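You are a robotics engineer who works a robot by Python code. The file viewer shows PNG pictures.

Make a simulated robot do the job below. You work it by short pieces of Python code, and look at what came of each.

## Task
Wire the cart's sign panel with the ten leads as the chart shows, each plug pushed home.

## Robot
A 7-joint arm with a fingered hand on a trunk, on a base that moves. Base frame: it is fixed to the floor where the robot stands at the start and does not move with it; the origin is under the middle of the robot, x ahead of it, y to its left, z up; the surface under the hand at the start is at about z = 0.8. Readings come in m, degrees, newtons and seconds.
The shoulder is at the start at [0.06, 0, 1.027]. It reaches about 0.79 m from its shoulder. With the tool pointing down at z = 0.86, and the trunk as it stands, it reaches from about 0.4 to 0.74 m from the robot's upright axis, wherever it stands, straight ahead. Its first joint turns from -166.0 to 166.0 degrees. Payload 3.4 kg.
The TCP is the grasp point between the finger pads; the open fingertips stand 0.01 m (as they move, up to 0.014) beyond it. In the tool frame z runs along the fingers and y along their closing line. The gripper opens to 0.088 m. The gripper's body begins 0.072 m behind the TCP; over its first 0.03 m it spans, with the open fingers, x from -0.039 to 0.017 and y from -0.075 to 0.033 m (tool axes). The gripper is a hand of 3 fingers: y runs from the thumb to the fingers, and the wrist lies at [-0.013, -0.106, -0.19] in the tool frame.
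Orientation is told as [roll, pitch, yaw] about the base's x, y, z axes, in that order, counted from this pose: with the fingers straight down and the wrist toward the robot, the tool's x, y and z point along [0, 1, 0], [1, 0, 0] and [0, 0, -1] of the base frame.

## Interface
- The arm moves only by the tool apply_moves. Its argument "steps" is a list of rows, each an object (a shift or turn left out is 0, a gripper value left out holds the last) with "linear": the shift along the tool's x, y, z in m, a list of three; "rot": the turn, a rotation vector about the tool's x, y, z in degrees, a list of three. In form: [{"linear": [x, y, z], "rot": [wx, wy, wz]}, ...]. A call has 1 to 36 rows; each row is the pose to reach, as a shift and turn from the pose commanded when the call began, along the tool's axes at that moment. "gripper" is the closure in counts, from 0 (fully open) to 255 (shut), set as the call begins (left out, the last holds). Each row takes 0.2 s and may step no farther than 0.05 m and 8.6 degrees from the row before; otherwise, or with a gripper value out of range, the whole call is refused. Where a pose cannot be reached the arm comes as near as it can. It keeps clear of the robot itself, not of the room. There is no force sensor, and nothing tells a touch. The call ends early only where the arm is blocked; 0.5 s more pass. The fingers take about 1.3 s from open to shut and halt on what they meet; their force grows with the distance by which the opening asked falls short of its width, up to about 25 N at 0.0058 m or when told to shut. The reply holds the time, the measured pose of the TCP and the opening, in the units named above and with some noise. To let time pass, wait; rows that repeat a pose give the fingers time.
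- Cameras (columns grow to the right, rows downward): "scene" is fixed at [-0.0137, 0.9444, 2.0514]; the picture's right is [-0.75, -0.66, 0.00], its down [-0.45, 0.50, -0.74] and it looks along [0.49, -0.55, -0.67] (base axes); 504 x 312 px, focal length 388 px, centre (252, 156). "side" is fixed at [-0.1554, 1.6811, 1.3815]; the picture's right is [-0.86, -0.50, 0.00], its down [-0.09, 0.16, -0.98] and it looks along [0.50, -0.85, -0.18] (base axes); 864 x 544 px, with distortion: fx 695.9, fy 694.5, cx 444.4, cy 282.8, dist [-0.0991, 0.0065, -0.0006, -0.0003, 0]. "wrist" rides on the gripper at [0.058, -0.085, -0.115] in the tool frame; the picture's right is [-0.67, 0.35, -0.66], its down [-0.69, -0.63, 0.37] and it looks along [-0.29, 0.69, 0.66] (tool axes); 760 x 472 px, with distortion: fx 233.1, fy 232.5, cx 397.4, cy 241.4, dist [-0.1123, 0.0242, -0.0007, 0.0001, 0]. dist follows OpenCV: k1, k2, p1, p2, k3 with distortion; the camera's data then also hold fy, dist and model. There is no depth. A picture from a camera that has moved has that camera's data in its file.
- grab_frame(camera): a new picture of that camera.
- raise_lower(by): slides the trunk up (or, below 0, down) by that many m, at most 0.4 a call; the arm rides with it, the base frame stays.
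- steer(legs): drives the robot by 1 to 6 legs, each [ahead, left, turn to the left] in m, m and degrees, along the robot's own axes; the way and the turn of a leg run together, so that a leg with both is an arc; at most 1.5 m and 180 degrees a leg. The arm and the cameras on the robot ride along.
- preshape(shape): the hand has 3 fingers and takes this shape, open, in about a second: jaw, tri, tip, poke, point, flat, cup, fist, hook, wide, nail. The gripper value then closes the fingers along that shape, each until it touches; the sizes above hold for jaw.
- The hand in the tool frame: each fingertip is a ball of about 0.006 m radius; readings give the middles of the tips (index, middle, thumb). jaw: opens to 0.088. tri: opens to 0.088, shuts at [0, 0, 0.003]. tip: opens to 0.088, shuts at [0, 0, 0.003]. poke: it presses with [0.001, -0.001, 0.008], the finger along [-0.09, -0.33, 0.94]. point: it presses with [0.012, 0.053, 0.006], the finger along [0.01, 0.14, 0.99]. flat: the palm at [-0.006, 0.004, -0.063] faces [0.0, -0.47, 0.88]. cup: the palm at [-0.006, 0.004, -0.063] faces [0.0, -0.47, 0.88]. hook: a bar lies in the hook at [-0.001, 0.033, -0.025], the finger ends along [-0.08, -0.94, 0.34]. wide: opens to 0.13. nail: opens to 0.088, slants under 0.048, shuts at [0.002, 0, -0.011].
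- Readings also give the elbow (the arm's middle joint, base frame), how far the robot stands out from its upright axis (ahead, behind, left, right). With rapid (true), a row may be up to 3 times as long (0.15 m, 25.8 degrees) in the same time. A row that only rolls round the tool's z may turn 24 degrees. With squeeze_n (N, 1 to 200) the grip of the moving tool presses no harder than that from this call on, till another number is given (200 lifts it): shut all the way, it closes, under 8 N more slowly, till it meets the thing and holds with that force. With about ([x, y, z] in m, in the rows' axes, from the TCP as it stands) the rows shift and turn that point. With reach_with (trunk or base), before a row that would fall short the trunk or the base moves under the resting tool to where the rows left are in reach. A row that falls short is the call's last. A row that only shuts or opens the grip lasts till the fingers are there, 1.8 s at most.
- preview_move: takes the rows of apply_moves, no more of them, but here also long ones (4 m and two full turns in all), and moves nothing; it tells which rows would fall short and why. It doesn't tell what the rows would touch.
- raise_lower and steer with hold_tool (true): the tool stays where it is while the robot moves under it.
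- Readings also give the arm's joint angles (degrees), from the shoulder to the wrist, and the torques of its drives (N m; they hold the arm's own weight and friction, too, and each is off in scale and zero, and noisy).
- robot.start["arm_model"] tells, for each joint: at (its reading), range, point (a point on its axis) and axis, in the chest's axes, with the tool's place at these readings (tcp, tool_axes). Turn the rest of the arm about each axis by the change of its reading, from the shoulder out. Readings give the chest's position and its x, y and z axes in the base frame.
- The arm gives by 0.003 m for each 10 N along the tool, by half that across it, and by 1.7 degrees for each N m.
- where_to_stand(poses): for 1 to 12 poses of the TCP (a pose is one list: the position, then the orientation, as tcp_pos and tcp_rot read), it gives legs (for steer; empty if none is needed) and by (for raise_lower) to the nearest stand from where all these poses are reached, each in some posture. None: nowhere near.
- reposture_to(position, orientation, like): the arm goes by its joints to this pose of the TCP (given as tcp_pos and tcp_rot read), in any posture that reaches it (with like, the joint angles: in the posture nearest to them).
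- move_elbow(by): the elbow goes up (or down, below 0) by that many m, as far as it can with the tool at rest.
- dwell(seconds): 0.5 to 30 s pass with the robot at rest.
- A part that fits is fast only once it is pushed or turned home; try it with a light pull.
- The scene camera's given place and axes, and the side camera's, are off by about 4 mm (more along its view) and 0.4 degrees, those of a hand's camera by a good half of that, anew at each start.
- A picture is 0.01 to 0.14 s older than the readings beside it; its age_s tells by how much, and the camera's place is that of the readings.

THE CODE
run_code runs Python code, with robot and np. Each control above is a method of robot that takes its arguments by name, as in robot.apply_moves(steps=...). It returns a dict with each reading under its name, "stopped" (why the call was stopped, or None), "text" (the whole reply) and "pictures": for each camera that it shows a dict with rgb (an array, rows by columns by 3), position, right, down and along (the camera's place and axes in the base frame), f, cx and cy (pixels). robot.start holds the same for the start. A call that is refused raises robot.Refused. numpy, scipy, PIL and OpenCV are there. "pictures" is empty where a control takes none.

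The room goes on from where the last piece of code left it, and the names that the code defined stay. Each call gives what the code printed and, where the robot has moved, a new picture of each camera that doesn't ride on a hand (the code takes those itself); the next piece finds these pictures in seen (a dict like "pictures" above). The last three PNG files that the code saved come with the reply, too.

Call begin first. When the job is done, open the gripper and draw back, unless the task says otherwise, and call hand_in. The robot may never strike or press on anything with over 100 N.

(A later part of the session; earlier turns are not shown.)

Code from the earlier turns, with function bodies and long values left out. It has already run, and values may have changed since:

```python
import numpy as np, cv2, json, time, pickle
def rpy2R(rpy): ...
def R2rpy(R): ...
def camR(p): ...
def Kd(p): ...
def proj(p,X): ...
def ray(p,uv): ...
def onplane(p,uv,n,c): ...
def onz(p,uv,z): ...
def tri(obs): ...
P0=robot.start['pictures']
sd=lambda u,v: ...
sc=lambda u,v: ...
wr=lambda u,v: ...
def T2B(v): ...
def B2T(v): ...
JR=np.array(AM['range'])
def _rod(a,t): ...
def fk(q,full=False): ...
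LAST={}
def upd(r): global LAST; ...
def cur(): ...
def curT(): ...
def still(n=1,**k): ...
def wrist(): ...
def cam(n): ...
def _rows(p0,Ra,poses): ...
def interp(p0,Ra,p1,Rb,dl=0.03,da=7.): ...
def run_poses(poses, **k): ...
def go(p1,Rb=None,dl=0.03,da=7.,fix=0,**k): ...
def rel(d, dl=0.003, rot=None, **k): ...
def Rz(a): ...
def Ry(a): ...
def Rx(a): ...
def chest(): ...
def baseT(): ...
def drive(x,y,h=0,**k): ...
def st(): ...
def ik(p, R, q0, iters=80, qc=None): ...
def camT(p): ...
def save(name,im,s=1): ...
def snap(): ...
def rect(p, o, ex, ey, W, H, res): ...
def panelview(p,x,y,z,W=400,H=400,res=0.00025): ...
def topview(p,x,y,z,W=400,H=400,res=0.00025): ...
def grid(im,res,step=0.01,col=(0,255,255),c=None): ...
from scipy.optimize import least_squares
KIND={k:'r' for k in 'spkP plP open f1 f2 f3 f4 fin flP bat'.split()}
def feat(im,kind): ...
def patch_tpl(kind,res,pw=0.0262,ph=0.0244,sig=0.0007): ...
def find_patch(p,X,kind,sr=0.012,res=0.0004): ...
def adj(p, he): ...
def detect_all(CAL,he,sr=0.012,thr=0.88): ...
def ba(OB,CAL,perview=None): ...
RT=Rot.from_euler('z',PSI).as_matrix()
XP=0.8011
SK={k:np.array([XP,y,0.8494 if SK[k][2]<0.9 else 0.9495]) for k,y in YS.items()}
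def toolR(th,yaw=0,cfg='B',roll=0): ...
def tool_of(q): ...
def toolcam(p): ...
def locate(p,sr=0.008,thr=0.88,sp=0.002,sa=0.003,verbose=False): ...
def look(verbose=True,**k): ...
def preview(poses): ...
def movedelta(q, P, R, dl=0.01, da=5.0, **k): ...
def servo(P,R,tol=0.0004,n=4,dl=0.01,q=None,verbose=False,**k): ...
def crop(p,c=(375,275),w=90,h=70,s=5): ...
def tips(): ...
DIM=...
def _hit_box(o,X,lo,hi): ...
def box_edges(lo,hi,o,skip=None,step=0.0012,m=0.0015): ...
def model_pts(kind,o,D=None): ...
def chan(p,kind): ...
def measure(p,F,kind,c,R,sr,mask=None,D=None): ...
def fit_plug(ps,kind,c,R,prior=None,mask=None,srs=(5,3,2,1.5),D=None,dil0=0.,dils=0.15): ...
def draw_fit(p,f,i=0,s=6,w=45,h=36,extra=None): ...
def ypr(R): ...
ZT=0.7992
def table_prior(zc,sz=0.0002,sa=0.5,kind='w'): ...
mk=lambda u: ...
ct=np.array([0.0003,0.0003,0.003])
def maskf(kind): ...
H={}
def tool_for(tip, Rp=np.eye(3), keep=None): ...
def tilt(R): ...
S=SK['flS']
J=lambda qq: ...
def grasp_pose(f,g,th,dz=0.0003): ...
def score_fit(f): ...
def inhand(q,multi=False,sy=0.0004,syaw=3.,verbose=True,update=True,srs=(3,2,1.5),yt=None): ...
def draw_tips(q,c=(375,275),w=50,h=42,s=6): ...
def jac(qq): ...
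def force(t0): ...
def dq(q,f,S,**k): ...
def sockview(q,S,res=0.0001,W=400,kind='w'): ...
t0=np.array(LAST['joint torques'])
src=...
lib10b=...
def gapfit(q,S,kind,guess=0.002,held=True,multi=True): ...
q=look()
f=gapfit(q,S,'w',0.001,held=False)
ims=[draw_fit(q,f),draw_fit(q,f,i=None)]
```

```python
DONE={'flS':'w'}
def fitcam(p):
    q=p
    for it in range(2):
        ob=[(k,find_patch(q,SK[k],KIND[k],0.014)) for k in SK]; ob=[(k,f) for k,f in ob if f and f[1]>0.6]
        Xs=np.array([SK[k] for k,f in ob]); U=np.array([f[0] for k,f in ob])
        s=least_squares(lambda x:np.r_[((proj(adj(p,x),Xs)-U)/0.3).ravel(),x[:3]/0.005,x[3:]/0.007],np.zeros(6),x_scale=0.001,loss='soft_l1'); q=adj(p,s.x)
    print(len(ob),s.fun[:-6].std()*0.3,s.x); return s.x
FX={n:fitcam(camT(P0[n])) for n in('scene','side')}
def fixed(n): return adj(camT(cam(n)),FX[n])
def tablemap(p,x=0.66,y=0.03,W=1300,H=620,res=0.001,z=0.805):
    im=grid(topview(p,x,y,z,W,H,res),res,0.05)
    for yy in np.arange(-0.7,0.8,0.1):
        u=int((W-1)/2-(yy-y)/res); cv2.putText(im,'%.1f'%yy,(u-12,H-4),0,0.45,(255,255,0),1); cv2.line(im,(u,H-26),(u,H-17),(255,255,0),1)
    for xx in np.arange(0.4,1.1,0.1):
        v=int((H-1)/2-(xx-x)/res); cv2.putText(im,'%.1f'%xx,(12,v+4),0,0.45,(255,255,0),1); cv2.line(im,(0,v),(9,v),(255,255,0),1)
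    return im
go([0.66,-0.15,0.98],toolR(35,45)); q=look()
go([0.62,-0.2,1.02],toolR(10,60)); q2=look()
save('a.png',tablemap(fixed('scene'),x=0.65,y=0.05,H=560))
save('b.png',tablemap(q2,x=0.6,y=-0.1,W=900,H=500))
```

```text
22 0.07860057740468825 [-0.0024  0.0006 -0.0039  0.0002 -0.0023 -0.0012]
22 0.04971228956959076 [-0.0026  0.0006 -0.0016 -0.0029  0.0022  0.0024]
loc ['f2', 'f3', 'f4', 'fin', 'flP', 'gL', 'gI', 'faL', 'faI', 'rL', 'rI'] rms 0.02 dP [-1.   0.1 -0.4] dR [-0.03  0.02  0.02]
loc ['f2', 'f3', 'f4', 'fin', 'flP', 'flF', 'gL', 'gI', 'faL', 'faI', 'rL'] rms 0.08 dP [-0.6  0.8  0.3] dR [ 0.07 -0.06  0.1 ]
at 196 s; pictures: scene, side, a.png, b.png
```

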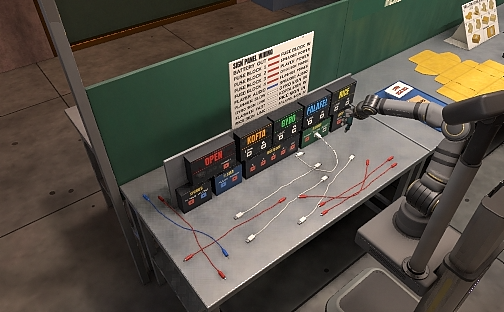

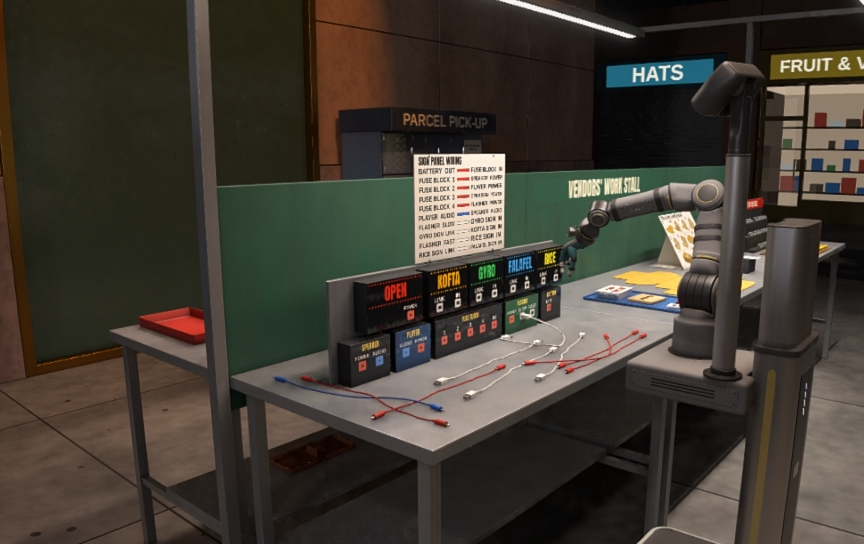

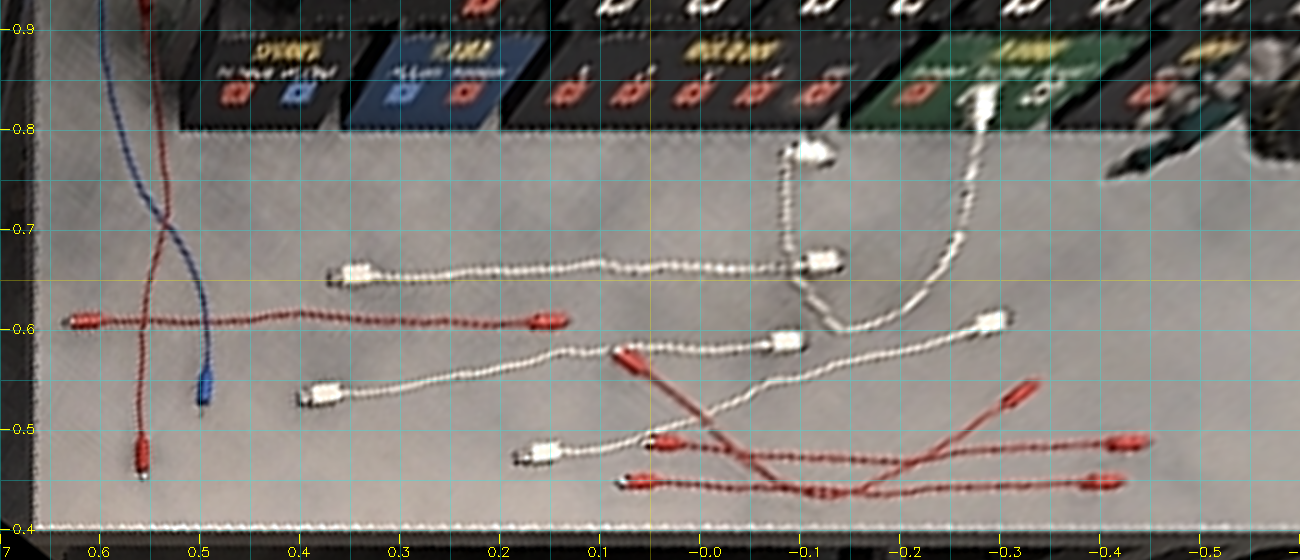

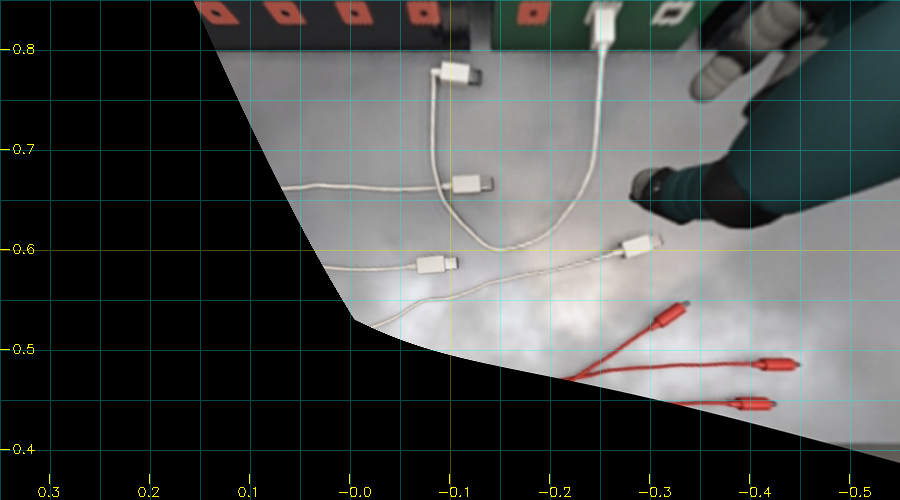

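```python
rng=np.random.default_rng(0)
def margin(q): return float(np.min(np.minimum(q-JR[:,0],JR[:,1]-q)))
def best_ik(P,R,base,cz=1.026,n=5,q0=None):
    p=np.array(P)-[base[0],base[1],cz]; out=[]
    seeds=[q0] if q0 is not None else []
    az=-np.degrees(np.arctan2(p[1],p[0]-0.06))
    seeds+=[[az,30,0,90,0,50,0],[az,30,0,90,0,50,120],[az,30,0,90,0,50,-120],[az+30,45,45,100,60,-50,0],[az-30,45,-45,100,-60,-50,0]][:n]
    for s_ in seeds:
        q,e=ik(p,R,s_,qc=1,iters=50)
        if e<0.001: out.append((margin(q),q))
    return max(out,key=lambda o:o[0]) if out else (-1,None)
for x in [0.5,0.6]:
  for phi in [-150,-120,-90,-60,0,90,120,150,180]:
    row=[]
    for dy in [-0.4,-0.2,0,0.2,0.4]:
        m,qq=best_ik([x,0,0.81],toolR(45,phi),(0.11,dy),n=3); row.append(int(m))
    print(x,phi,row)
```

```text
0.5 -150 [-1, 14, 12, -1, -1]
0.5 -120 [-1, -1, 11, 12, -1]
0.5 -90 [-1, -1, 19, 25, 20]
0.5 -60 [-1, 11, 29, 28, 31]
0.5 0 [14, 28, 0, -1, 30]
0.5 90 [28, 3, 10, 46, -1]
0.5 120 [38, 21, 32, 38, -1]
0.5 150 [61, 44, 46, 12, -1]
0.5 180 [34, 40, 24, -1, -1]
0.6 -150 [-1, -1, -1, -1, -1]
0.6 -120 [-1, -1, -1, -1, -1]
0.6 -90 [-1, -1, -1, 12, -1]
0.6 -60 [-1, -1, 20, 22, 25]
0.6 0 [-1, 26, 19, 18, 46]
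0.6 90 [47, 25, 31, 57, -1]
0.6 120 [58, 46, 57, 26, -1]
0.6 150 [37, 51, 32, -1, -1]
0.6 180 [-1, -1, -1, -1, -1]
at 196 s; pictures: none, as the robot has not moved
```

```python
lib11=r'''
def find_on_table(q,kind,xy,yaw,dy=(0,),spread=0.004,mask=None,zc=None,verbose=True,loose=False):
    # xy: middle of the body
    best=None; L=DIM[kind]['L']; zc=zc or ZT+0.006
    for da in dy:
        R=Rz(yaw+da)
        for a,b in [(0,0),(1,0),(-1,0),(0,1),(0,-1)] if spread else [(0,0)]:
            c=np.array([xy[0],xy[1],zc])+R@np.array([L/2+a*spread,b*spread,0])
            f=fit_plug(q,kind,c,R,prior=table_prior(zc,0.002 if loose else 0.0004,8 if loose else 1.5,kind),dils=0.1,srs=(5,3,1.5),mask=mask)
            if best is None or f['inl']>best['inl']: best=f
    f=best; f['mid']=f['c']-f['R'][:,0]*L/2; f['yaw']=float(ypr(f['R'])[0])
    if verbose: print(' on table: mid',f['mid'],'ypr',ypr(f['R']),'n',f['n'],f['inl'],'rms %.2f'%f['rms'])
    return f
def path_ok(poses):
    t=preview(poses); return t
'''
open('lib11.py','w').write(lib11); exec(lib11)
upd(robot.preshape(shape='poke')); print(tips())
R=rpy2R([0,-25,0]); pk=np.array([0.001,-0.001,0.008])
print(preview([(np.array([0.74,-0.105,0.87]),R),(np.array([0.775,-0.105,0.82]),R),(np.array([0.72,-0.14,0.82]),R)]))
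go([0.74,-0.105,0.88],R); q=look(); st()
f=find_on_table(q,'w',(0.777,-0.105),-100,dy=(0,10,-10))
save('a.png',np.hstack([cv2.resize(q['rgb'],(696,432)),draw_fit(q,f)]))
```

```text
[[ 0.0016  0.003   0.0033]
 [-0.0081 -0.0016 -0.0371]
 [ 0.0105  0.0022 -0.0315]]
every row is in reach
fingertips at the last pose, as now bent (base frame): [[0.688, -0.265, 0.818], [0.664, -0.27, 0.852], [0.673, -0.253, 0.848]]
loc ['f2', 'f3', 'f4', 'fin', 'flF', 'bat', 'gL', 'gI'] rms 0.07 dP [-0.3  0.9 -1.6] dR [-0.03  0.01  0.08]
t 200.4 tcpT [ 0.7376 -0.103   0.8808] rpyT [  0.3 -25.   -0.1] w 0.0 q [46.8, 51.4, 57.7, 108.2, 31.8, -33.1, -65.7] base [ 0.11  -0.119  0.35 ] chestz 1.0254
 on table: mid [ 0.7756 -0.1063  0.805 ] ypr [-96.7   0.9   6.6] n 126 118 rms 0.22
at 200 s; pictures: scene, side, a.png
```

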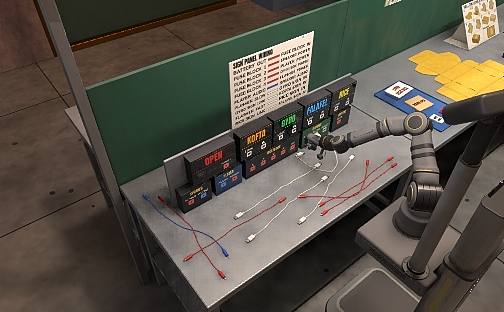

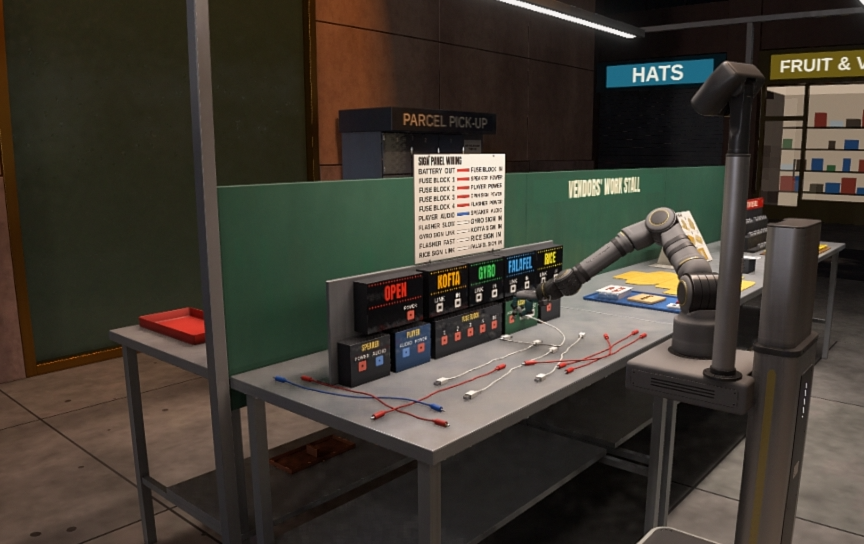

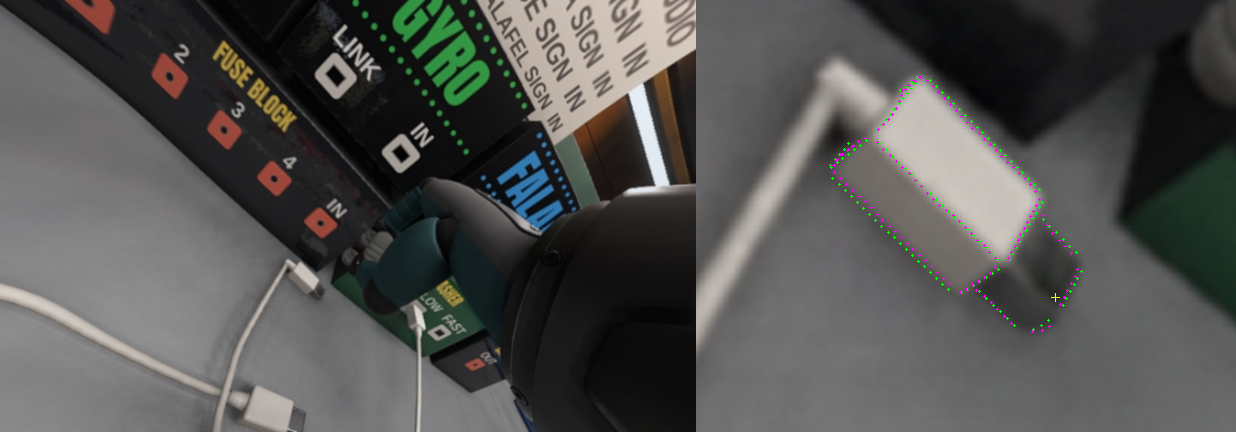

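```python
bc=np.array([0.0014,0.001,0.003])
B=np.array([0.776,-0.104,ZT+0.012+0.006])
q=servo(B+[0,0,0.008]-R@bc,R,q=q,n=3,tol=0.0007); t0=np.array(LAST['joint torques'])
for i in range(8):
    rel([0,0,-0.0015],0.001); F=force(t0); print(F.round(1),curT()[0])
    if F[2]<-2.5: break
ims=[crop(wrist(),(380,280),90,70,3)]
rel([-0.062,-0.005,0],0.004); print(force(t0))
ims.append(crop(wrist(),(380,280),90,70,3))
rel([0,0,0.05],0.01); q=look()
save('a.png',np.hstack(ims+[grid(topview(q,0.72,-0.11,ZT+0.012,420,420,0.0004),0.0004,0.02)]))
```

```text
[ 3.3  0.4 -1.4] [ 0.7741 -0.1055  0.8264]
[ 5.4  0.6 -2.6] [ 0.7754 -0.1063  0.8249]
[-1.4673 -0.2427  0.742 ]
loc ['f2', 'f3', 'f4', 'fin', 'flF', 'bat', 'gL', 'gI'] rms 0.07 dP [-1.   1.6  0.4] dR [-0.23  0.03  0.06]
at 211 s; pictures: scene, side, a.png
```

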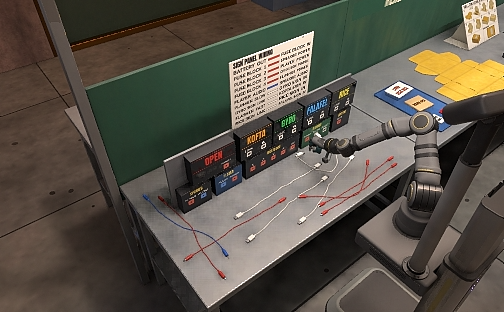

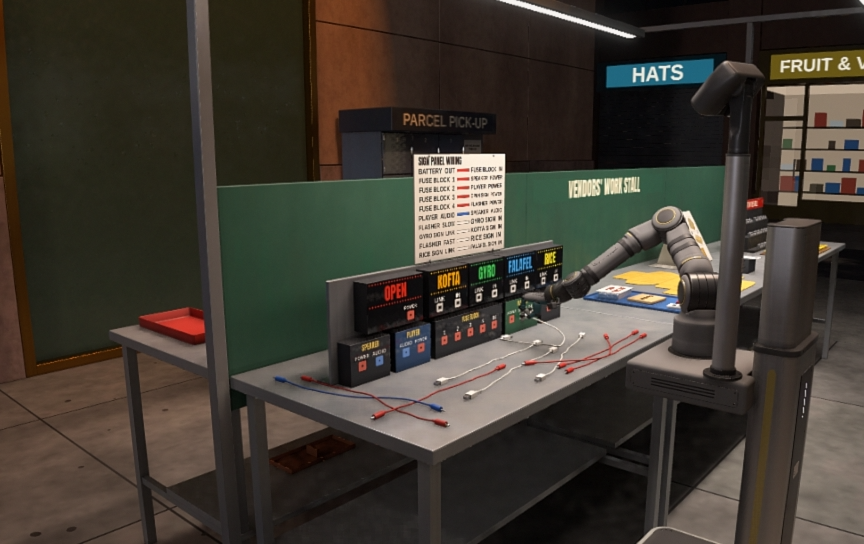

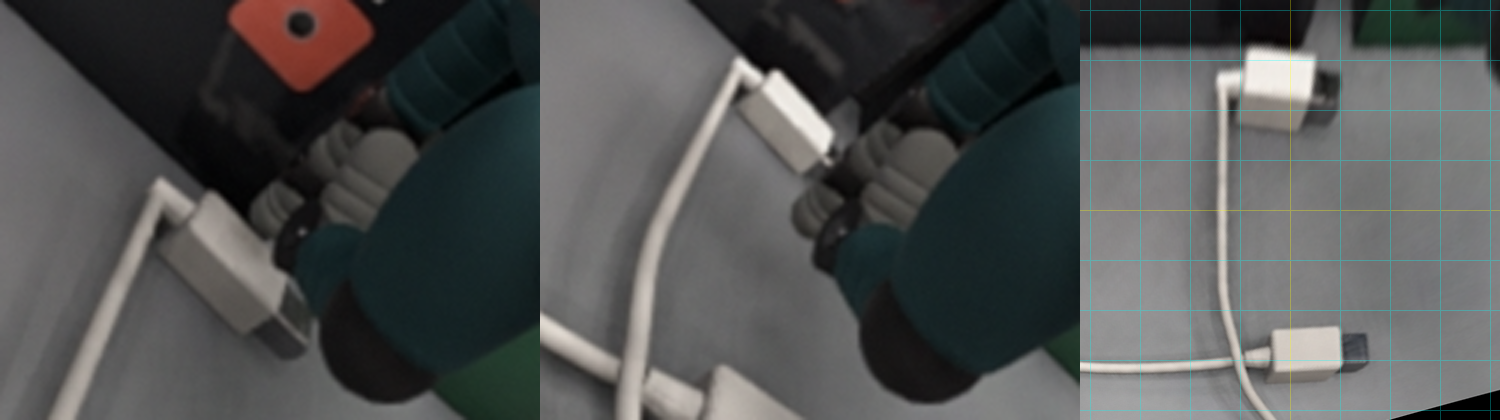

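```python
q=servo(B+[0,0,0.006]-R@bc,R,q=q,n=2,tol=0.001); t0=np.array(LAST['joint torques'])
movedelta(q,B+[0,0,-0.0015]-R@bc,R,dl=0.002); q=look(); print(force(t0),q['tcp']+R@bc-B)
ims=[crop(q,(380,280),90,70,3)]
rel([-0.062,-0.005,0],0.004); print(force(t0))
ims.append(crop(wrist(),(380,280),90,70,3))
rel([0,0,0.05],0.01); q=look()
save('a.png',np.hstack(ims+[grid(topview(q,0.72,-0.11,ZT+0.012,420,420,0.0004),0.0004,0.02)]))
```

```text
loc ['f3', 'f4', 'fin', 'gI', 'faL'] rms 0.09 dP [-0.4  0.4 -0.1] dR [-0.06  0.15  0.12]
[-2.0361  0.0176  0.1746] [-0.0002  0.0005  0.0001]
[-2.0768  0.0091  0.8939]
loc ['f2', 'f3', 'f4', 'fin', 'flF', 'bat', 'gL', 'gI'] rms 0.06 dP [ 1.1  0.2 -0.8] dR [-0.06  0.07  0.18]
at 221 s; pictures: scene, side, a.png
```

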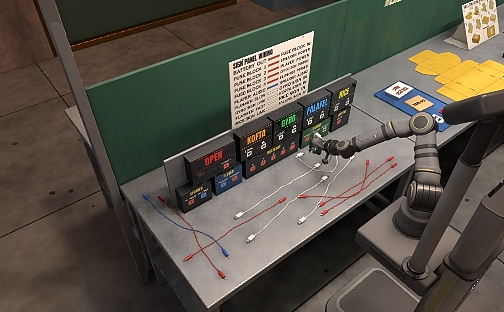

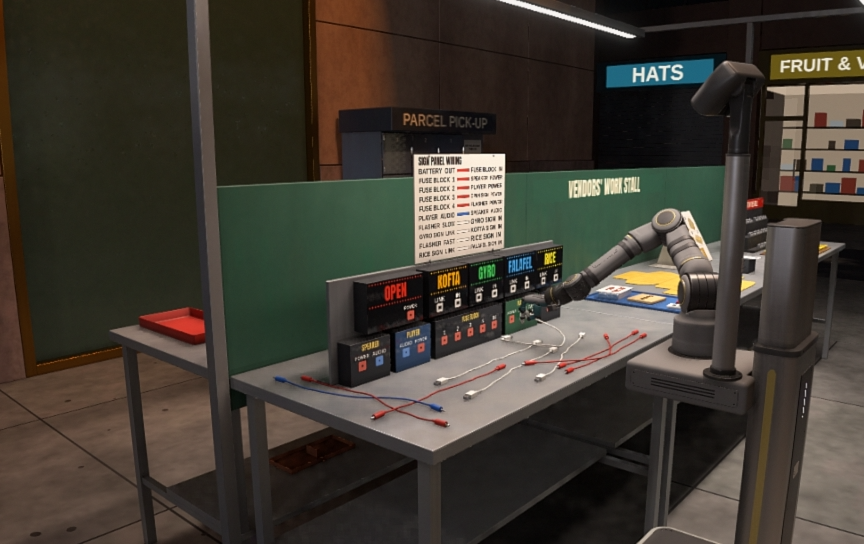

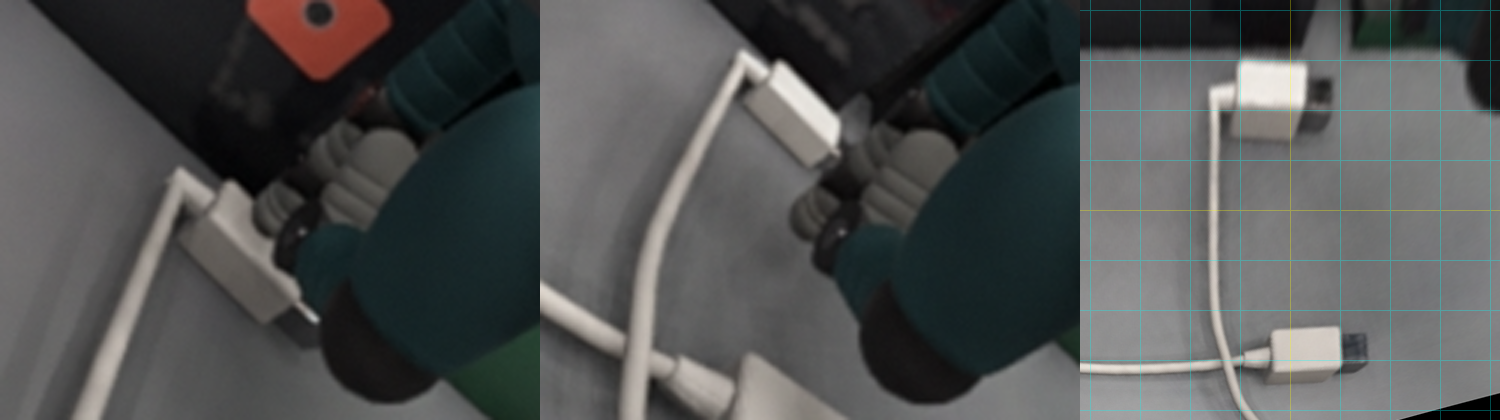

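```python
R=rpy2R([0,-36,0]); B=np.array([0.7885,-0.099,ZT+0.0105])
q=servo(B+[-0.01,0,0.025]-R@bc,R,q=q,n=1); q=servo(B+[0,0,0.012]-R@bc,R,q=q,n=2,tol=0.001); t0=np.array(LAST['joint torques'])
movedelta(q,B-R@bc,R,dl=0.002); q=look(); print(force(t0),q['tcp']+R@bc-B)
ims=[crop(q,(380,280),90,70,3)]
rel([-0.062,0.003,0],0.004); print(force(t0))
ims.append(crop(wrist(),(380,280),90,70,3))
rel([0,0,0.05],0.01); q=look()
save('a.png',np.hstack(ims+[grid(topview(q,0.72,-0.11,ZT+0.012,420,420,0.0004),0.0004,0.02)]))
```

```text
loc ['f3', 'f4', 'fin', 'gI', 'faL'] rms 0.08 dP [-0.9 -0.   0.8] dR [-0.16  0.22  0.1 ]
[-2.0688 -0.1991  0.8903] [-0.0009  0.0006  0.0006]
[-5.8097 -0.8171  1.8964]
loc ['f1', 'f2', 'f3', 'f4', 'fin', 'flF', 'bat', 'gL', 'gI'] rms 0.13 dP [ 0.3 -0.4 -0.5] dR [0.02 0.14 0.06]
at 232 s; pictures: scene, side, a.png
```

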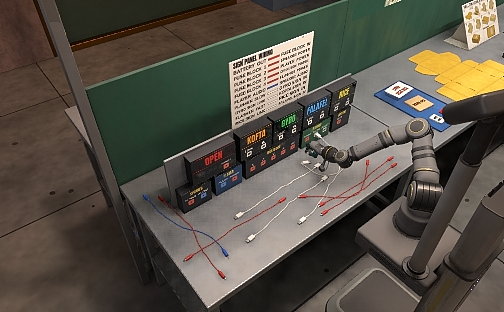

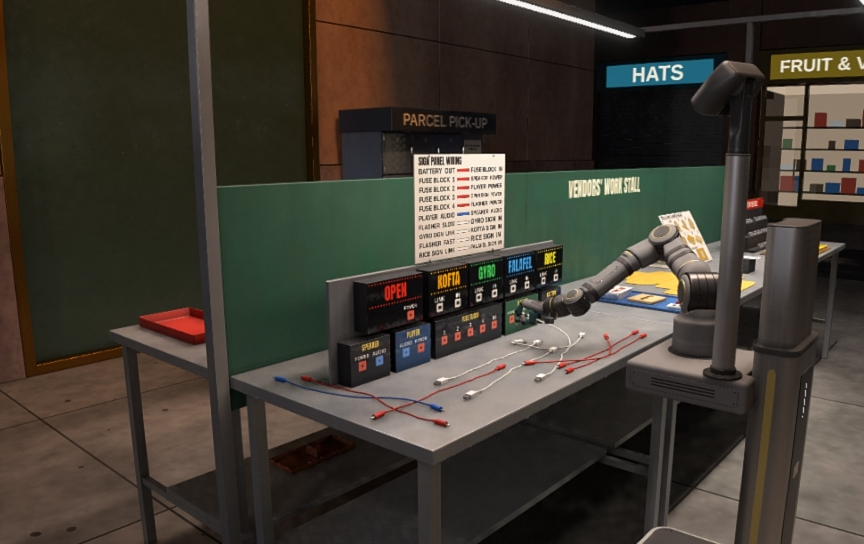

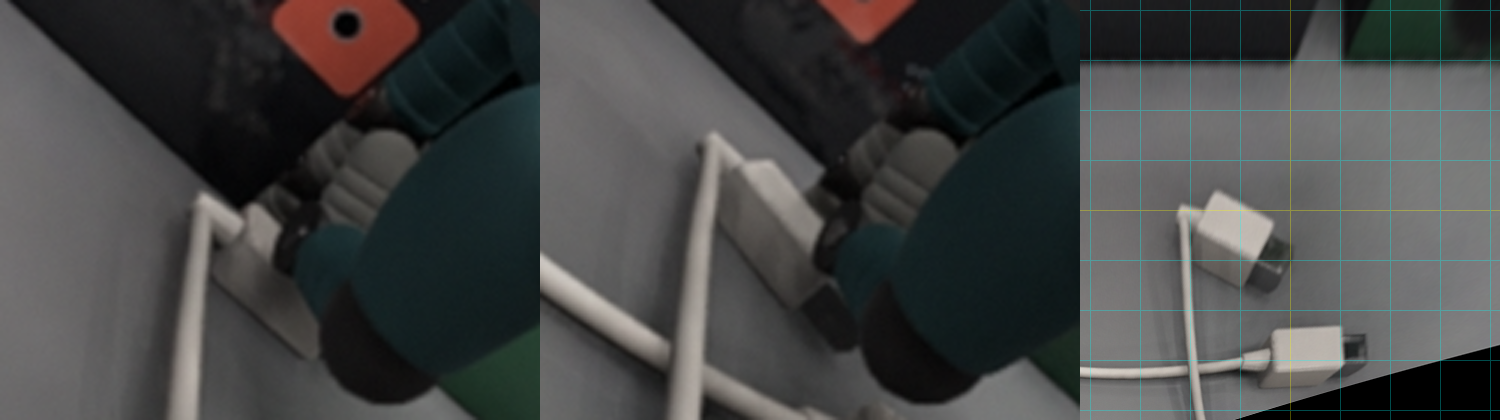

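```python
go([0.69,-0.09,0.90],rpy2R([0,-10,-15])); upd(robot.preshape(shape='tip')); still(gripper=160)
go([0.71,-0.11,0.87],toolR(0,-122,'A')); q=look(); st()
f=find_on_table(q,'w',(0.708,-0.088),-122,dy=(0,10,-10),loose=True)
save('a.png',np.hstack([cv2.resize(q['rgb'],(696,432)),draw_fit(q,f)]))
```

```text
loc ['f3', 'f4', 'fin', 'flP', 'gI', 'faL', 'faI', 'rL'] rms 0.08 dP [-0.4  0.4 -0.6] dR [ 0.02 -0.03  0.03]
t 237.6 tcpT [ 0.7112 -0.1109  0.8691] rpyT [ -0.2   0.2 -32.3] w 0.0325 q [35.6, 54.3, 61.5, 91.6, 87.9, -59.9, -90.2] base [ 0.11  -0.119  0.35 ] chestz 1.0257
 on table: mid [ 0.7139 -0.0877  0.8039] ypr [-116.7    3.6    2.3] n 121 109 rms 0.23
at 238 s; pictures: scene, side, a.png
```

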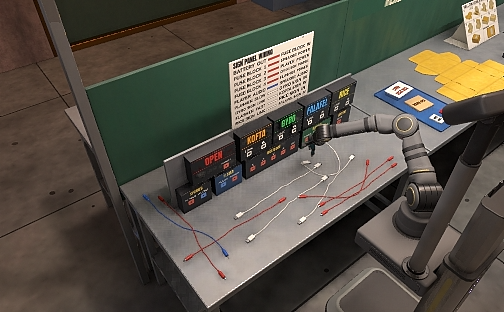

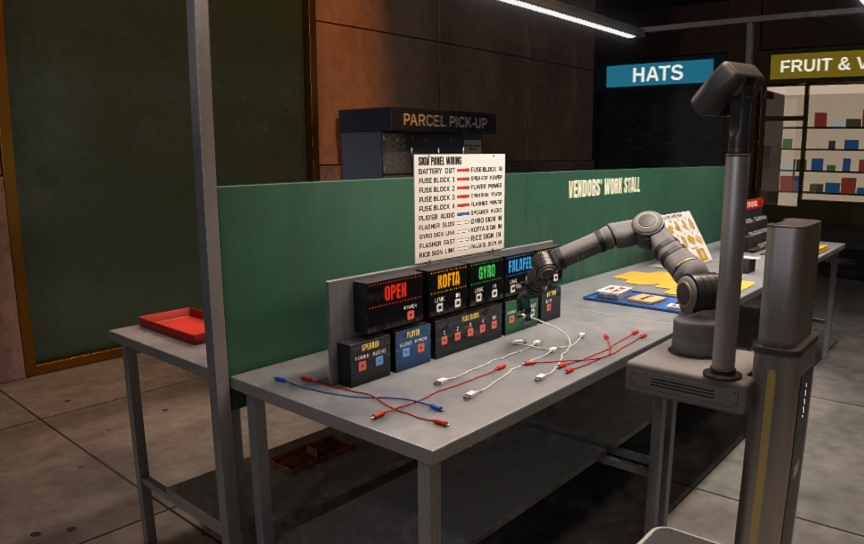

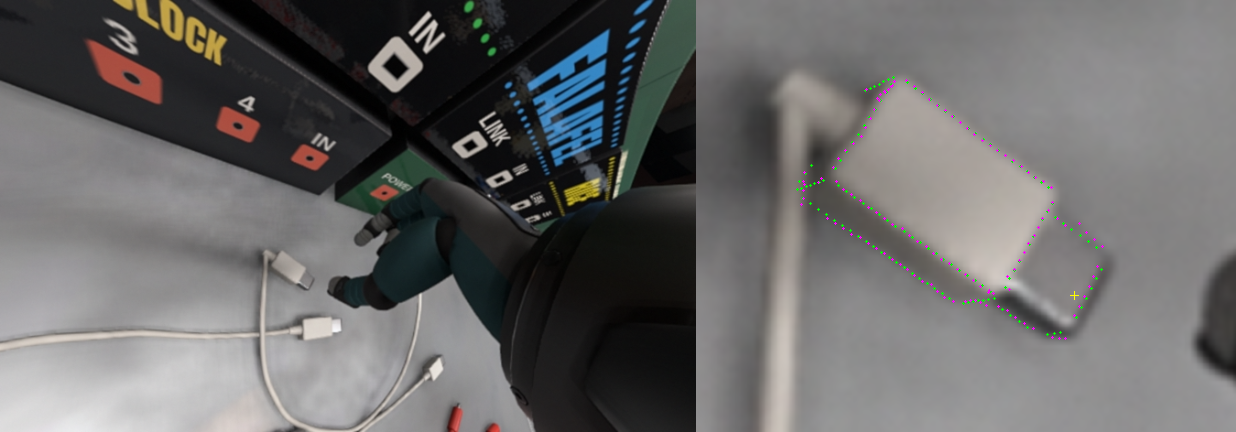

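```python
lib12=r'''
def floor_z(th): return 0.8066+0.0012*min(1,th/45.)
def grasp_pose(f,g,th,cfg='B'):
    yaw=np.degrees(np.arctan2(f['R'][1,0],f['R'][0,0])); R=toolR(th,yaw,cfg)
    G=f['c']-f['R'][:,0]*g; G[2]=max(G[2]+0.0005,floor_z(th))
    return G-R@ct,R
def descend(q,P,R):
    # line up 5 mm above, then go down once and trim without pressing
    q=servo(P+[0,0,0.005],R,q=q,n=3,tol=0.0006,dl=0.006)
    movedelta(q,P,R,dl=0.002); q=look(False); e=P-q['tcp']
    if abs(e[2])>0.0005 or np.linalg.norm(e[:2])>0.001:
        e[2]=np.clip(e[2],-0.001,0.001); movedelta(q,q['tcp']+0.8*e,R,dl=0.002); q=look(False)
    print(' at grasp, off by',((q['tcp']-P)*1000).round(1),len(q['nob']))
    return q
def shut(sq=25):
    still(1,gripper=255,squeeze_n=sq); still(2)
'''
open('lib12.py','w').write(lib12); exec(lib12)
P,R=grasp_pose(f,0.012,0,'A')
q=descend(q,P,R); ims=[crop(q,(385,285),70,55,3)]
shut(15); print(LAST['gripper_width']); rel([0,0,0.06],0.01); q=look(); ims.append(crop(q,(385,285),70,55,3)); print(LAST['gripper_width'])
print(preview([(np.array([0.64,-0.2,0.90]),toolR(0,-90,'A')),(np.array([0.62,-0.35,0.90]),toolR(0,-80,'A'))]))
save('a.png',np.hstack(ims))
```

```text
at grasp, off by [ 0.8 -0.1  0.5] 4
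0.0105
loc ['f3', 'f4', 'fin', 'gI', 'faL', 'faI'] rms 0.08 dP [-0.2  0.4  0.8] dR [0.05 0.1  0.02]
0.0094
would fall short: row 2 (row 2: joint 7 at its end (1 is at the shoulder); short by 0.039 m and 3.0 degrees; another posture of the arm reaches the last pose; with reach_with the robot looks for a place from which the rows are in reach)
fingertips at the last pose, as now bent (base frame): [[0.559, -0.454, 0.896], [0.547, -0.461, 0.949], [0.536, -0.453, 0.898]]
at 247 s; pictures: scene, side, a.png
```

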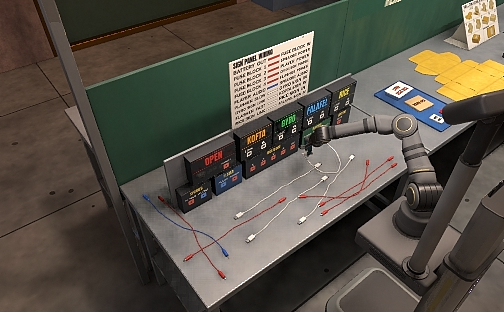

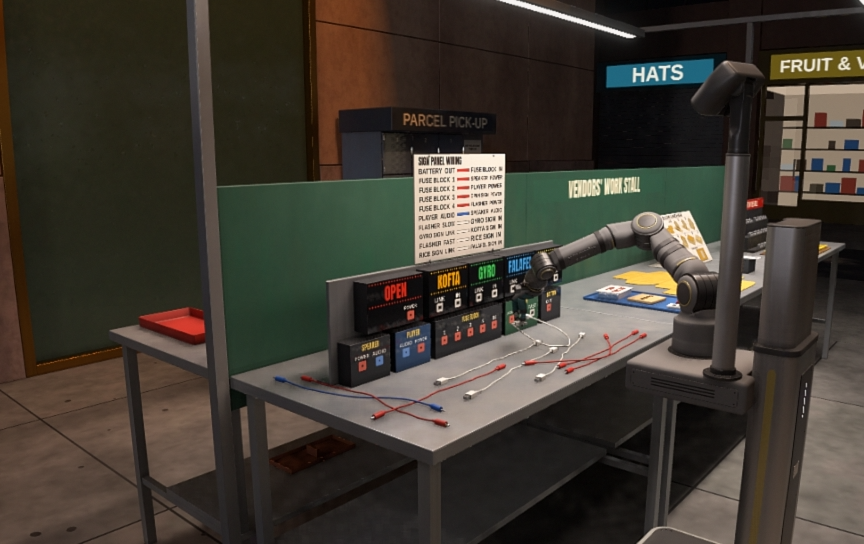

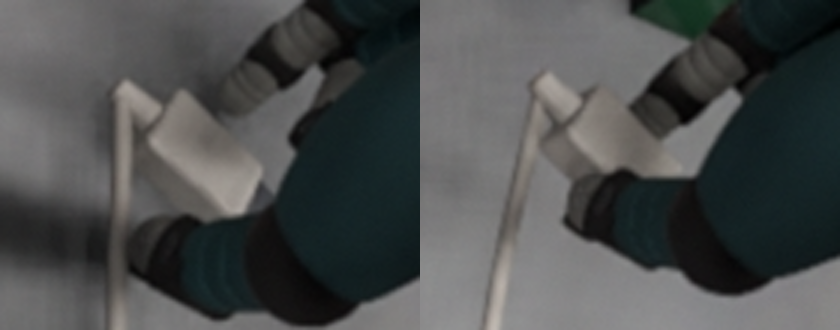

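```python
r=go([0.62,-0.12,1.09],toolR(0,-80,'A'),dl=0.02); st()
drive(0.11,-0.34); st()
r=go([0.65,-0.345,0.97],toolR(0,-50,'A'),dl=0.02); st()
drive(0.11,-0.53); st()
r=go([0.66,-0.535,0.83],toolR(0,-30,'A'),dl=0.015); q=look(); st(); print(LAST['gripper_width'])
save('a.png',q['rgb'])
```

```text
t 249.9 tcpT [ 0.6204 -0.1193  1.0912] rpyT [-0.2  0.1 10.3] w 0.0088 q [74.3, 49.5, 109.1, 96.8, 117.9, -66.0, -154.5] base [ 0.11  -0.119  0.35 ] chestz 1.0269
t 252.1 tcpT [ 0.6193 -0.3399  1.0917] rpyT [ 0.4  0.  10. ] w 0.0089 q [74.1, 49.7, 109.1, 96.6, 118.1, -66.1, -154.5] base [ 0.112 -0.34   0.05 ] chestz 1.0275
SHORT [ 0.6404 -0.3431  1.0079] [ 0.65  -0.345  0.97 ]
t: 253.8
tcp_pos: [0.5691, -0.4516, 1.0079]
tcp_rot: [0.1, 0.2, 20.5]
gripper_width: 0.0092
shape: tip
fingertips: [[0.0016, 0.0104, 0.0024], [-0.0071, -0.0021, -0.0489], [0.0015, -0.0141, 0.0023]]
joint angles: [62.1, 86.8, 116.3, 98.4, 92.8, -78.9, -172.5]
joint torques: [-0.29, -7.97, 6.28, -0.47, -0.09, 0.47, 0.1]
elbow: [0.2158, -0.6053, 1.0638]
out of reach, approached as far as the arm can: row 5 (row 5: joint 7 at its end (1 is at the shoulder); short by 0.003 m and 1.0 degrees)
joints allow a turn about the tool's z of: [140.0, 0.0]
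trunk travel left (down, up): [-0.5, 0.09]
robot x, 
t 253.8 tcpT [ 0.6404 -0.3431  1.0079] rpyT [ 0.1  0.2 30.8] w 0.0092 q [62.1, 86.8, 116.3, 98.4, 92.8, -78.9, -172.5] base [ 0.112 -0.339  0.05 ] chestz 1.0301
t 255.6 tcpT [ 0.6384 -0.53    1.0095] rpyT [-0.   0.3 30.7] w 0.0095 q [62.1, 86.7, 116.3, 98.4, 92.8, -78.9, -172.4] base [ 0.108 -0.528 -0.05 ] chestz 1.0302
SHORT [ 0.6379 -0.53    1.0072] [ 0.66  -0.535  0.83 ]
t: 256.4
tcp_pos: [0.5334, -0.6351, 1.0072]
tcp_rot: [0.0, 0.3, 20.5]
gripper_width: 0.0095
shape: tip
fingertips: [[0.0016, 0.0104, 0.0024], [-0.0071, -0.0021, -0.0489], [0.001, -0.0136, 0.0018]]
joint angles: [61.3, 89.3, 117.5, 98.9, 90.3, -80.6, -172.3]
joint torques: [-0.27, -8.2, 6.3, -0.56, -0.05, 0.47, 0.09]
elbow: [0.1801, -0.7891, 1.0548]
out of reach, approached as far as the arm can: row 1 (row 1: joint 7 at its end (1 is at the shoulder); short by 0.013 m and 2.0 degrees)
joints allow a turn about the tool's z of: [150.0, 0.0]
trunk travel left (down, up): [-0.504, 0.086]
robot x,
loc ['flF', 'bat', 'faL', 'faI', 'rL', 'rI'] rms 0.04 dP [-0.3 -0.5  0.2] dR [ 0.02 -0.03  0.14]
t 256.8 tcpT [ 0.6379 -0.53    1.0072] rpyT [-0.   0.3 30.7] w 0.0096 q [61.2, 89.3, 117.5, 98.9, 90.3, -80.6, -172.3] base [ 0.108 -0.528 -0.05 ] chestz 1.0338
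0.0096
at 257 s; pictures: scene, side, a.png
```

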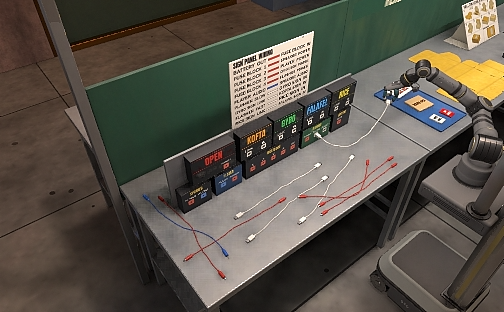

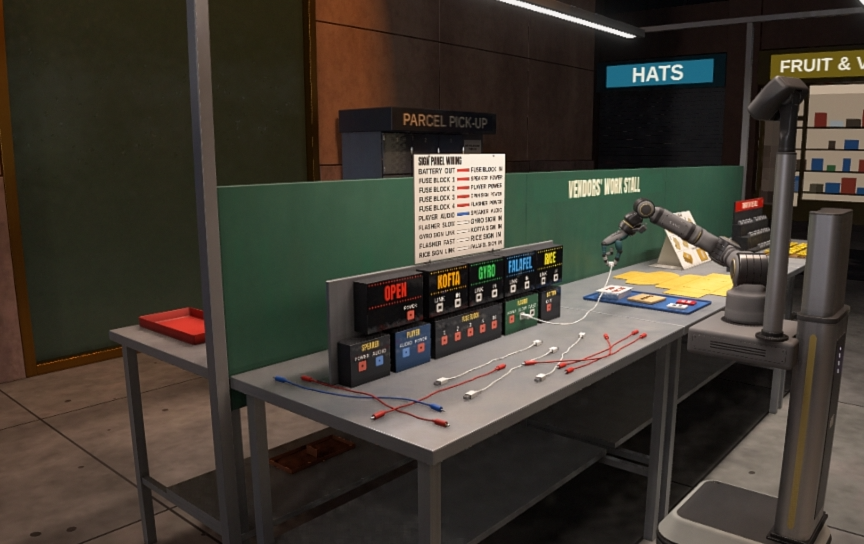

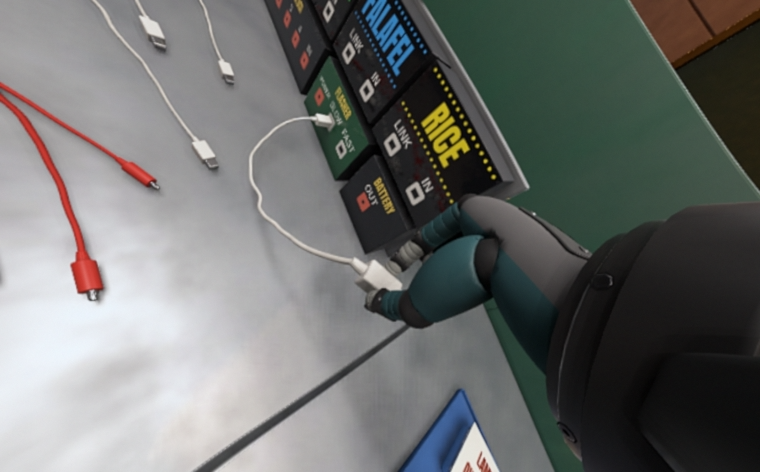

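```python
for h in [30,15,0,-15]:
    print(h,preview([(np.array([0.65,-0.53,1.0]),toolR(0,h-90,'A')),(np.array([0.66,-0.535,0.81]),toolR(0,h-90,'A'))])[:200].split('\n')[0])
def selfmotion(q,sgn,n=12,step=10):
    P,R=fk(q); q=np.array(q,float); prev=None
    for i in range(n):
        J_=jac(q); v=np.linalg.svd(J_)[2][-1]
        if prev is None: v=v*np.sign(v[2])*sgn
        elif v@prev<0: v=-v
        prev=v; q,e=ik(P,R,q+v*step*2); print(q.round(0),round(e,4),fk(q,True)[2][3].round(2))
selfmotion(LAST['joint angles'],-1,n=8)
```

```text
30 every row is in reach
15 every row is in reach
0 every row is in reach
-15 every row is in reach
[  62.   87.  115.   99.   93.  -78. -172.] 0.0013 [ 0.21 -0.22  0.03]
[  63.   87.  115.   99.   93.  -78. -172.] 0.0013 [ 0.21 -0.22  0.03]
[  63.   87.  115.   99.   93.  -78. -172.] 0.0013 [ 0.21 -0.22  0.03]
[  63.   87.  115.   99.   93.  -78. -172.] 0.0013 [ 0.21 -0.22  0.03]
[  63.   87.  115.   99.   93.  -78. -172.] 0.0013 [ 0.21 -0.22  0.03]
[  63.   87.  115.   99.   93.  -78. -172.] 0.0013 [ 0.21 -0.22  0.03]
[  63.   87.  115.   99.   93.  -78. -172.] 0.0013 [ 0.21 -0.22  0.03]
[  63.   87.  115.   99.   93.  -78. -172.] 0.0013 [ 0.21 -0.22  0.03]
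at 257 s; pictures: scene, side
```

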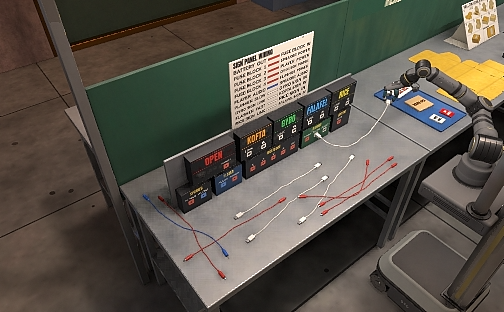

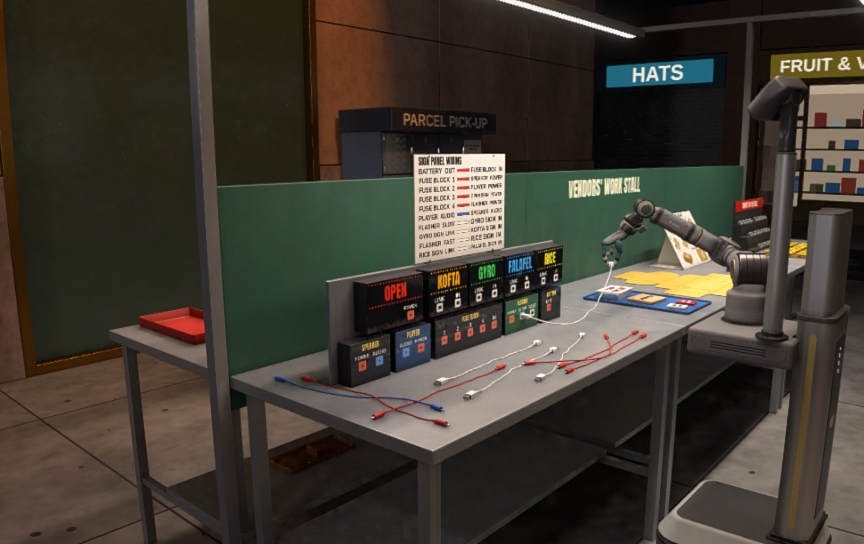

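```python
r=go([0.65,-0.53,1.0],toolR(0,-62,'A'),dl=0.015)
r=go([0.66,-0.535,0.83],toolR(0,-62,'A'),dl=0.015); q=look(); st(); print(LAST['elbow'])
ims=[crop(q,(385,285),70,55,3)]
movedelta(q,[0.66,-0.535,0.8105],toolR(0,-62,'A'),dl=0.004); q=look(); ims.append(crop(q,(385,285),70,55,3))
still(2,gripper=160); rel([0,0,0.06],0.01); q=look(); 
f=find_on_table(q,'w',(0.66,-0.535),-62,dy=(0,15,-15),loose=True); ims.append(crop(q,tuple(proj(q,f['mid']).astype(int)),70,55,3))
save('a.png',np.hstack(ims))
```

```text
loc ['flF', 'bat', 'rI'] rms 0.03 dP [-0.7  1.   0.7] dR [-0.01  0.02  0.1 ]
t 260.9 tcpT [ 0.6585 -0.5373  0.8271] rpyT [ 0.   0.3 27.6] w 0.0098 q [66.8, 98.3, 93.1, 103.4, 76.7, -58.5, -170.0] base [ 0.108 -0.528 -0.05 ] chestz 1.032
[0.1627, -0.7934, 0.996]
loc ['flF', 'bat', 'rI'] rms 0.02 dP [ 0.  -1.3 -1.4] dR [-0.02  0.07  0.02]
loc ['flP', 'flF', 'bat', 'rL', 'rI'] rms 0.03 dP [-1.   0.2  0.6] dR [-0.   -0.05  0.16]
 on table: mid [ 0.6571 -0.5408  0.8066] ypr [-43.6   2.9   1.8] n 113 107 rms 0.19
at 266 s; pictures: scene, side, a.png
```

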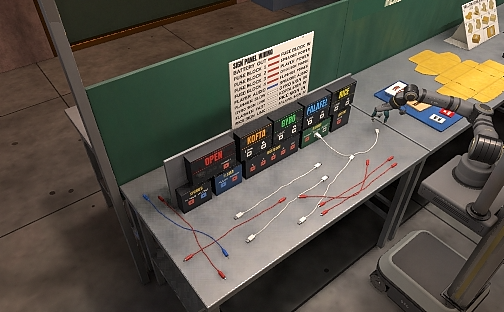

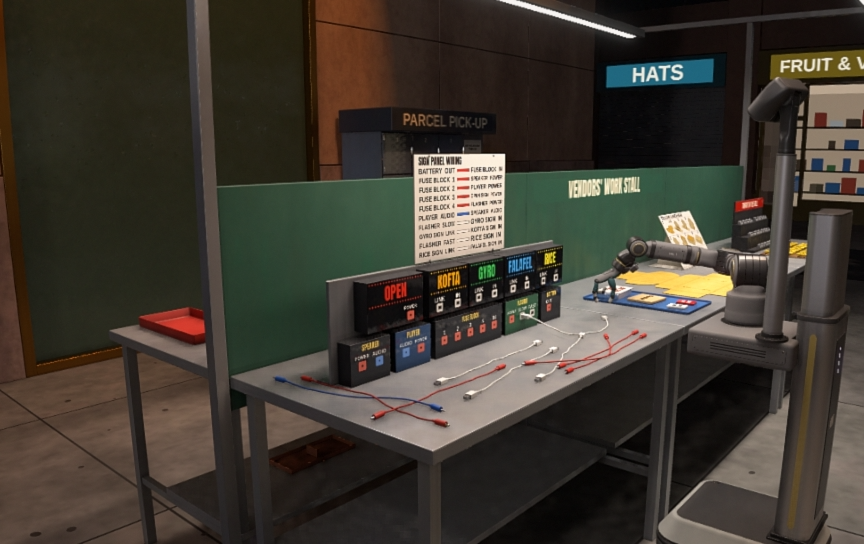

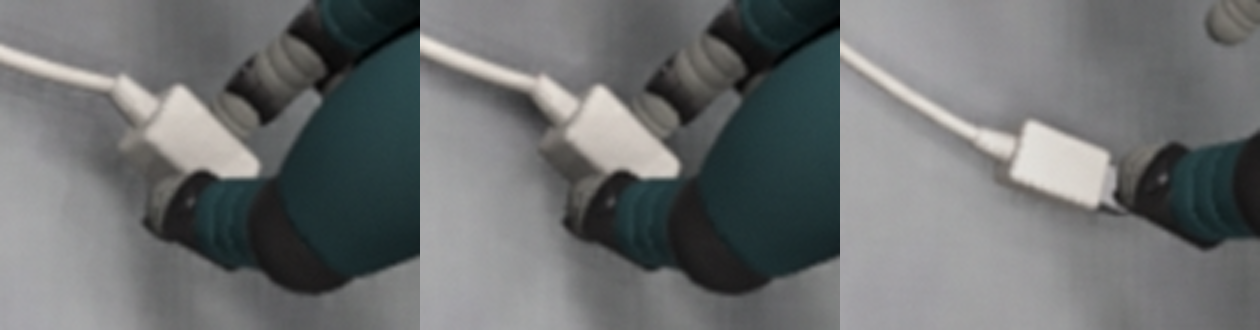

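```python
lib13=r'''
def margin(q): return float(np.min(np.minimum(q-JR[:,0],JR[:,1]-q)))
def to_chest(P,R):
    cp,cR=chest(); return cR.T@(T2B(P)-cp),cR.T@RT@R
def nice(P,R,verbose=False):
    p,Rc=to_chest(P,R); az=-np.degrees(np.arctan2(p[1],p[0]-0.06)); out=[]
    for s_ in [[az,30,0,90,0,50,0],[az,30,0,90,0,50,110],[az,30,0,90,0,50,-110],[az+30,45,40,100,20,30,-40],[az-30,45,-40,100,20,30,60],[az-50,60,-60,100,30,30,90],[az+50,60,60,100,-30,30,-90]]:
        q,e=ik(p,Rc,s_,qc=1,iters=45)
        if e<0.001:
            c=min(margin(q),45)-0.15*abs(q[2])-0.1*abs(q[4])-0.5*max(0,25-q[5]); out.append((c,q))
    if not out: return None
    out.sort(key=lambda o:-o[0])
    if verbose: print([(round(c),q.round(0)) for c,q in out[:3]])
    return out[0][1]
def repose(P,R,like=None):
    if like is None: like=nice(P,R)
    k={} if like is None else {'like':[float(v) for v in like]}
    return upd(robot.reposture_to(position=T2B(P).tolist(),orientation=R2rpy(RT@R).tolist(),**k))
def up(z=1.05,x=0.62):
    p,R=curT(); go([min(p[0],max(x,p[0]-0.05)),p[1],max(p[2],min(z,p[2]+0.06))],R,dl=0.02); p,R=curT()
    return go([min(p[0],x),p[1],max(z,p[2])],R)
'''
open('lib13.py','w').write(lib13); exec(lib13)
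up(1.08); drive(0.11,-0.15)
R=toolR(45,-55); P=np.array([0.535,-0.32,0.81])
print(nice(P,R,True)); print(nice(P+[0,0,0.2],R,True))
repose(P+[0,0,0.2],R); st()
go(P+[-0.012,0.012,0.045],R); q=look(); st()
f=find_on_table(q,'r',(0.535,-0.32),-55,dy=(0,8,-8))
save('a.png',np.hstack([cv2.resize(q['rgb'],(696,432)),draw_fit(q,f)]))
```

```text
[(15, array([  20.,   44.,   24.,  111.,  -74.,   78., -146.])), (15, array([  21.,   44.,   25.,  111.,  -75.,   78., -146.])), (10, array([-63.,  92., -77., 111.,  42.,  53., 137.]))]
[  20.0215   44.062    23.8712  111.2645  -74.2001   77.6005 -145.7279]
[(22, array([-66.,  68., -98., 109.,  15.,  64., 130.])), (21, array([-67.,  61., -94., 109.,   7.,  62., 136.])), (21, array([ -65.,   74., -101.,  109.,   23.,   65.,  124.]))]
[-66.0319  67.5216 -97.745  109.0251  15.1628  63.5076 129.5826]
t 279.7 tcpT [ 0.5356 -0.3195  1.0095] rpyT [  45.1    0.2 -144.8] w 0.0336 q [-65.9, 67.5, -98.2, 109.1, 15.5, 63.4, 128.9] base [ 0.11  -0.149  0.05 ] chestz 1.0186
loc [] rms 0.00 dP [0. 0. 0.] dR [0. 0. 0.]
t 281.7 tcpT [ 0.5209 -0.3076  0.8566] rpyT [  45.    -0.2 -145.2] w 0.0336 q [-66.4, 79.2, -78.1, 116.7, 27.3, 51.8, 141.4] base [ 0.11  -0.149  0.05 ] chestz 1.0186
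 on table: mid [ 0.5353 -0.3192  0.8053] ypr [-58.2   0.8  -0. ] n 46 46 rms 0.13
at 282 s; pictures: scene, side, a.png
```

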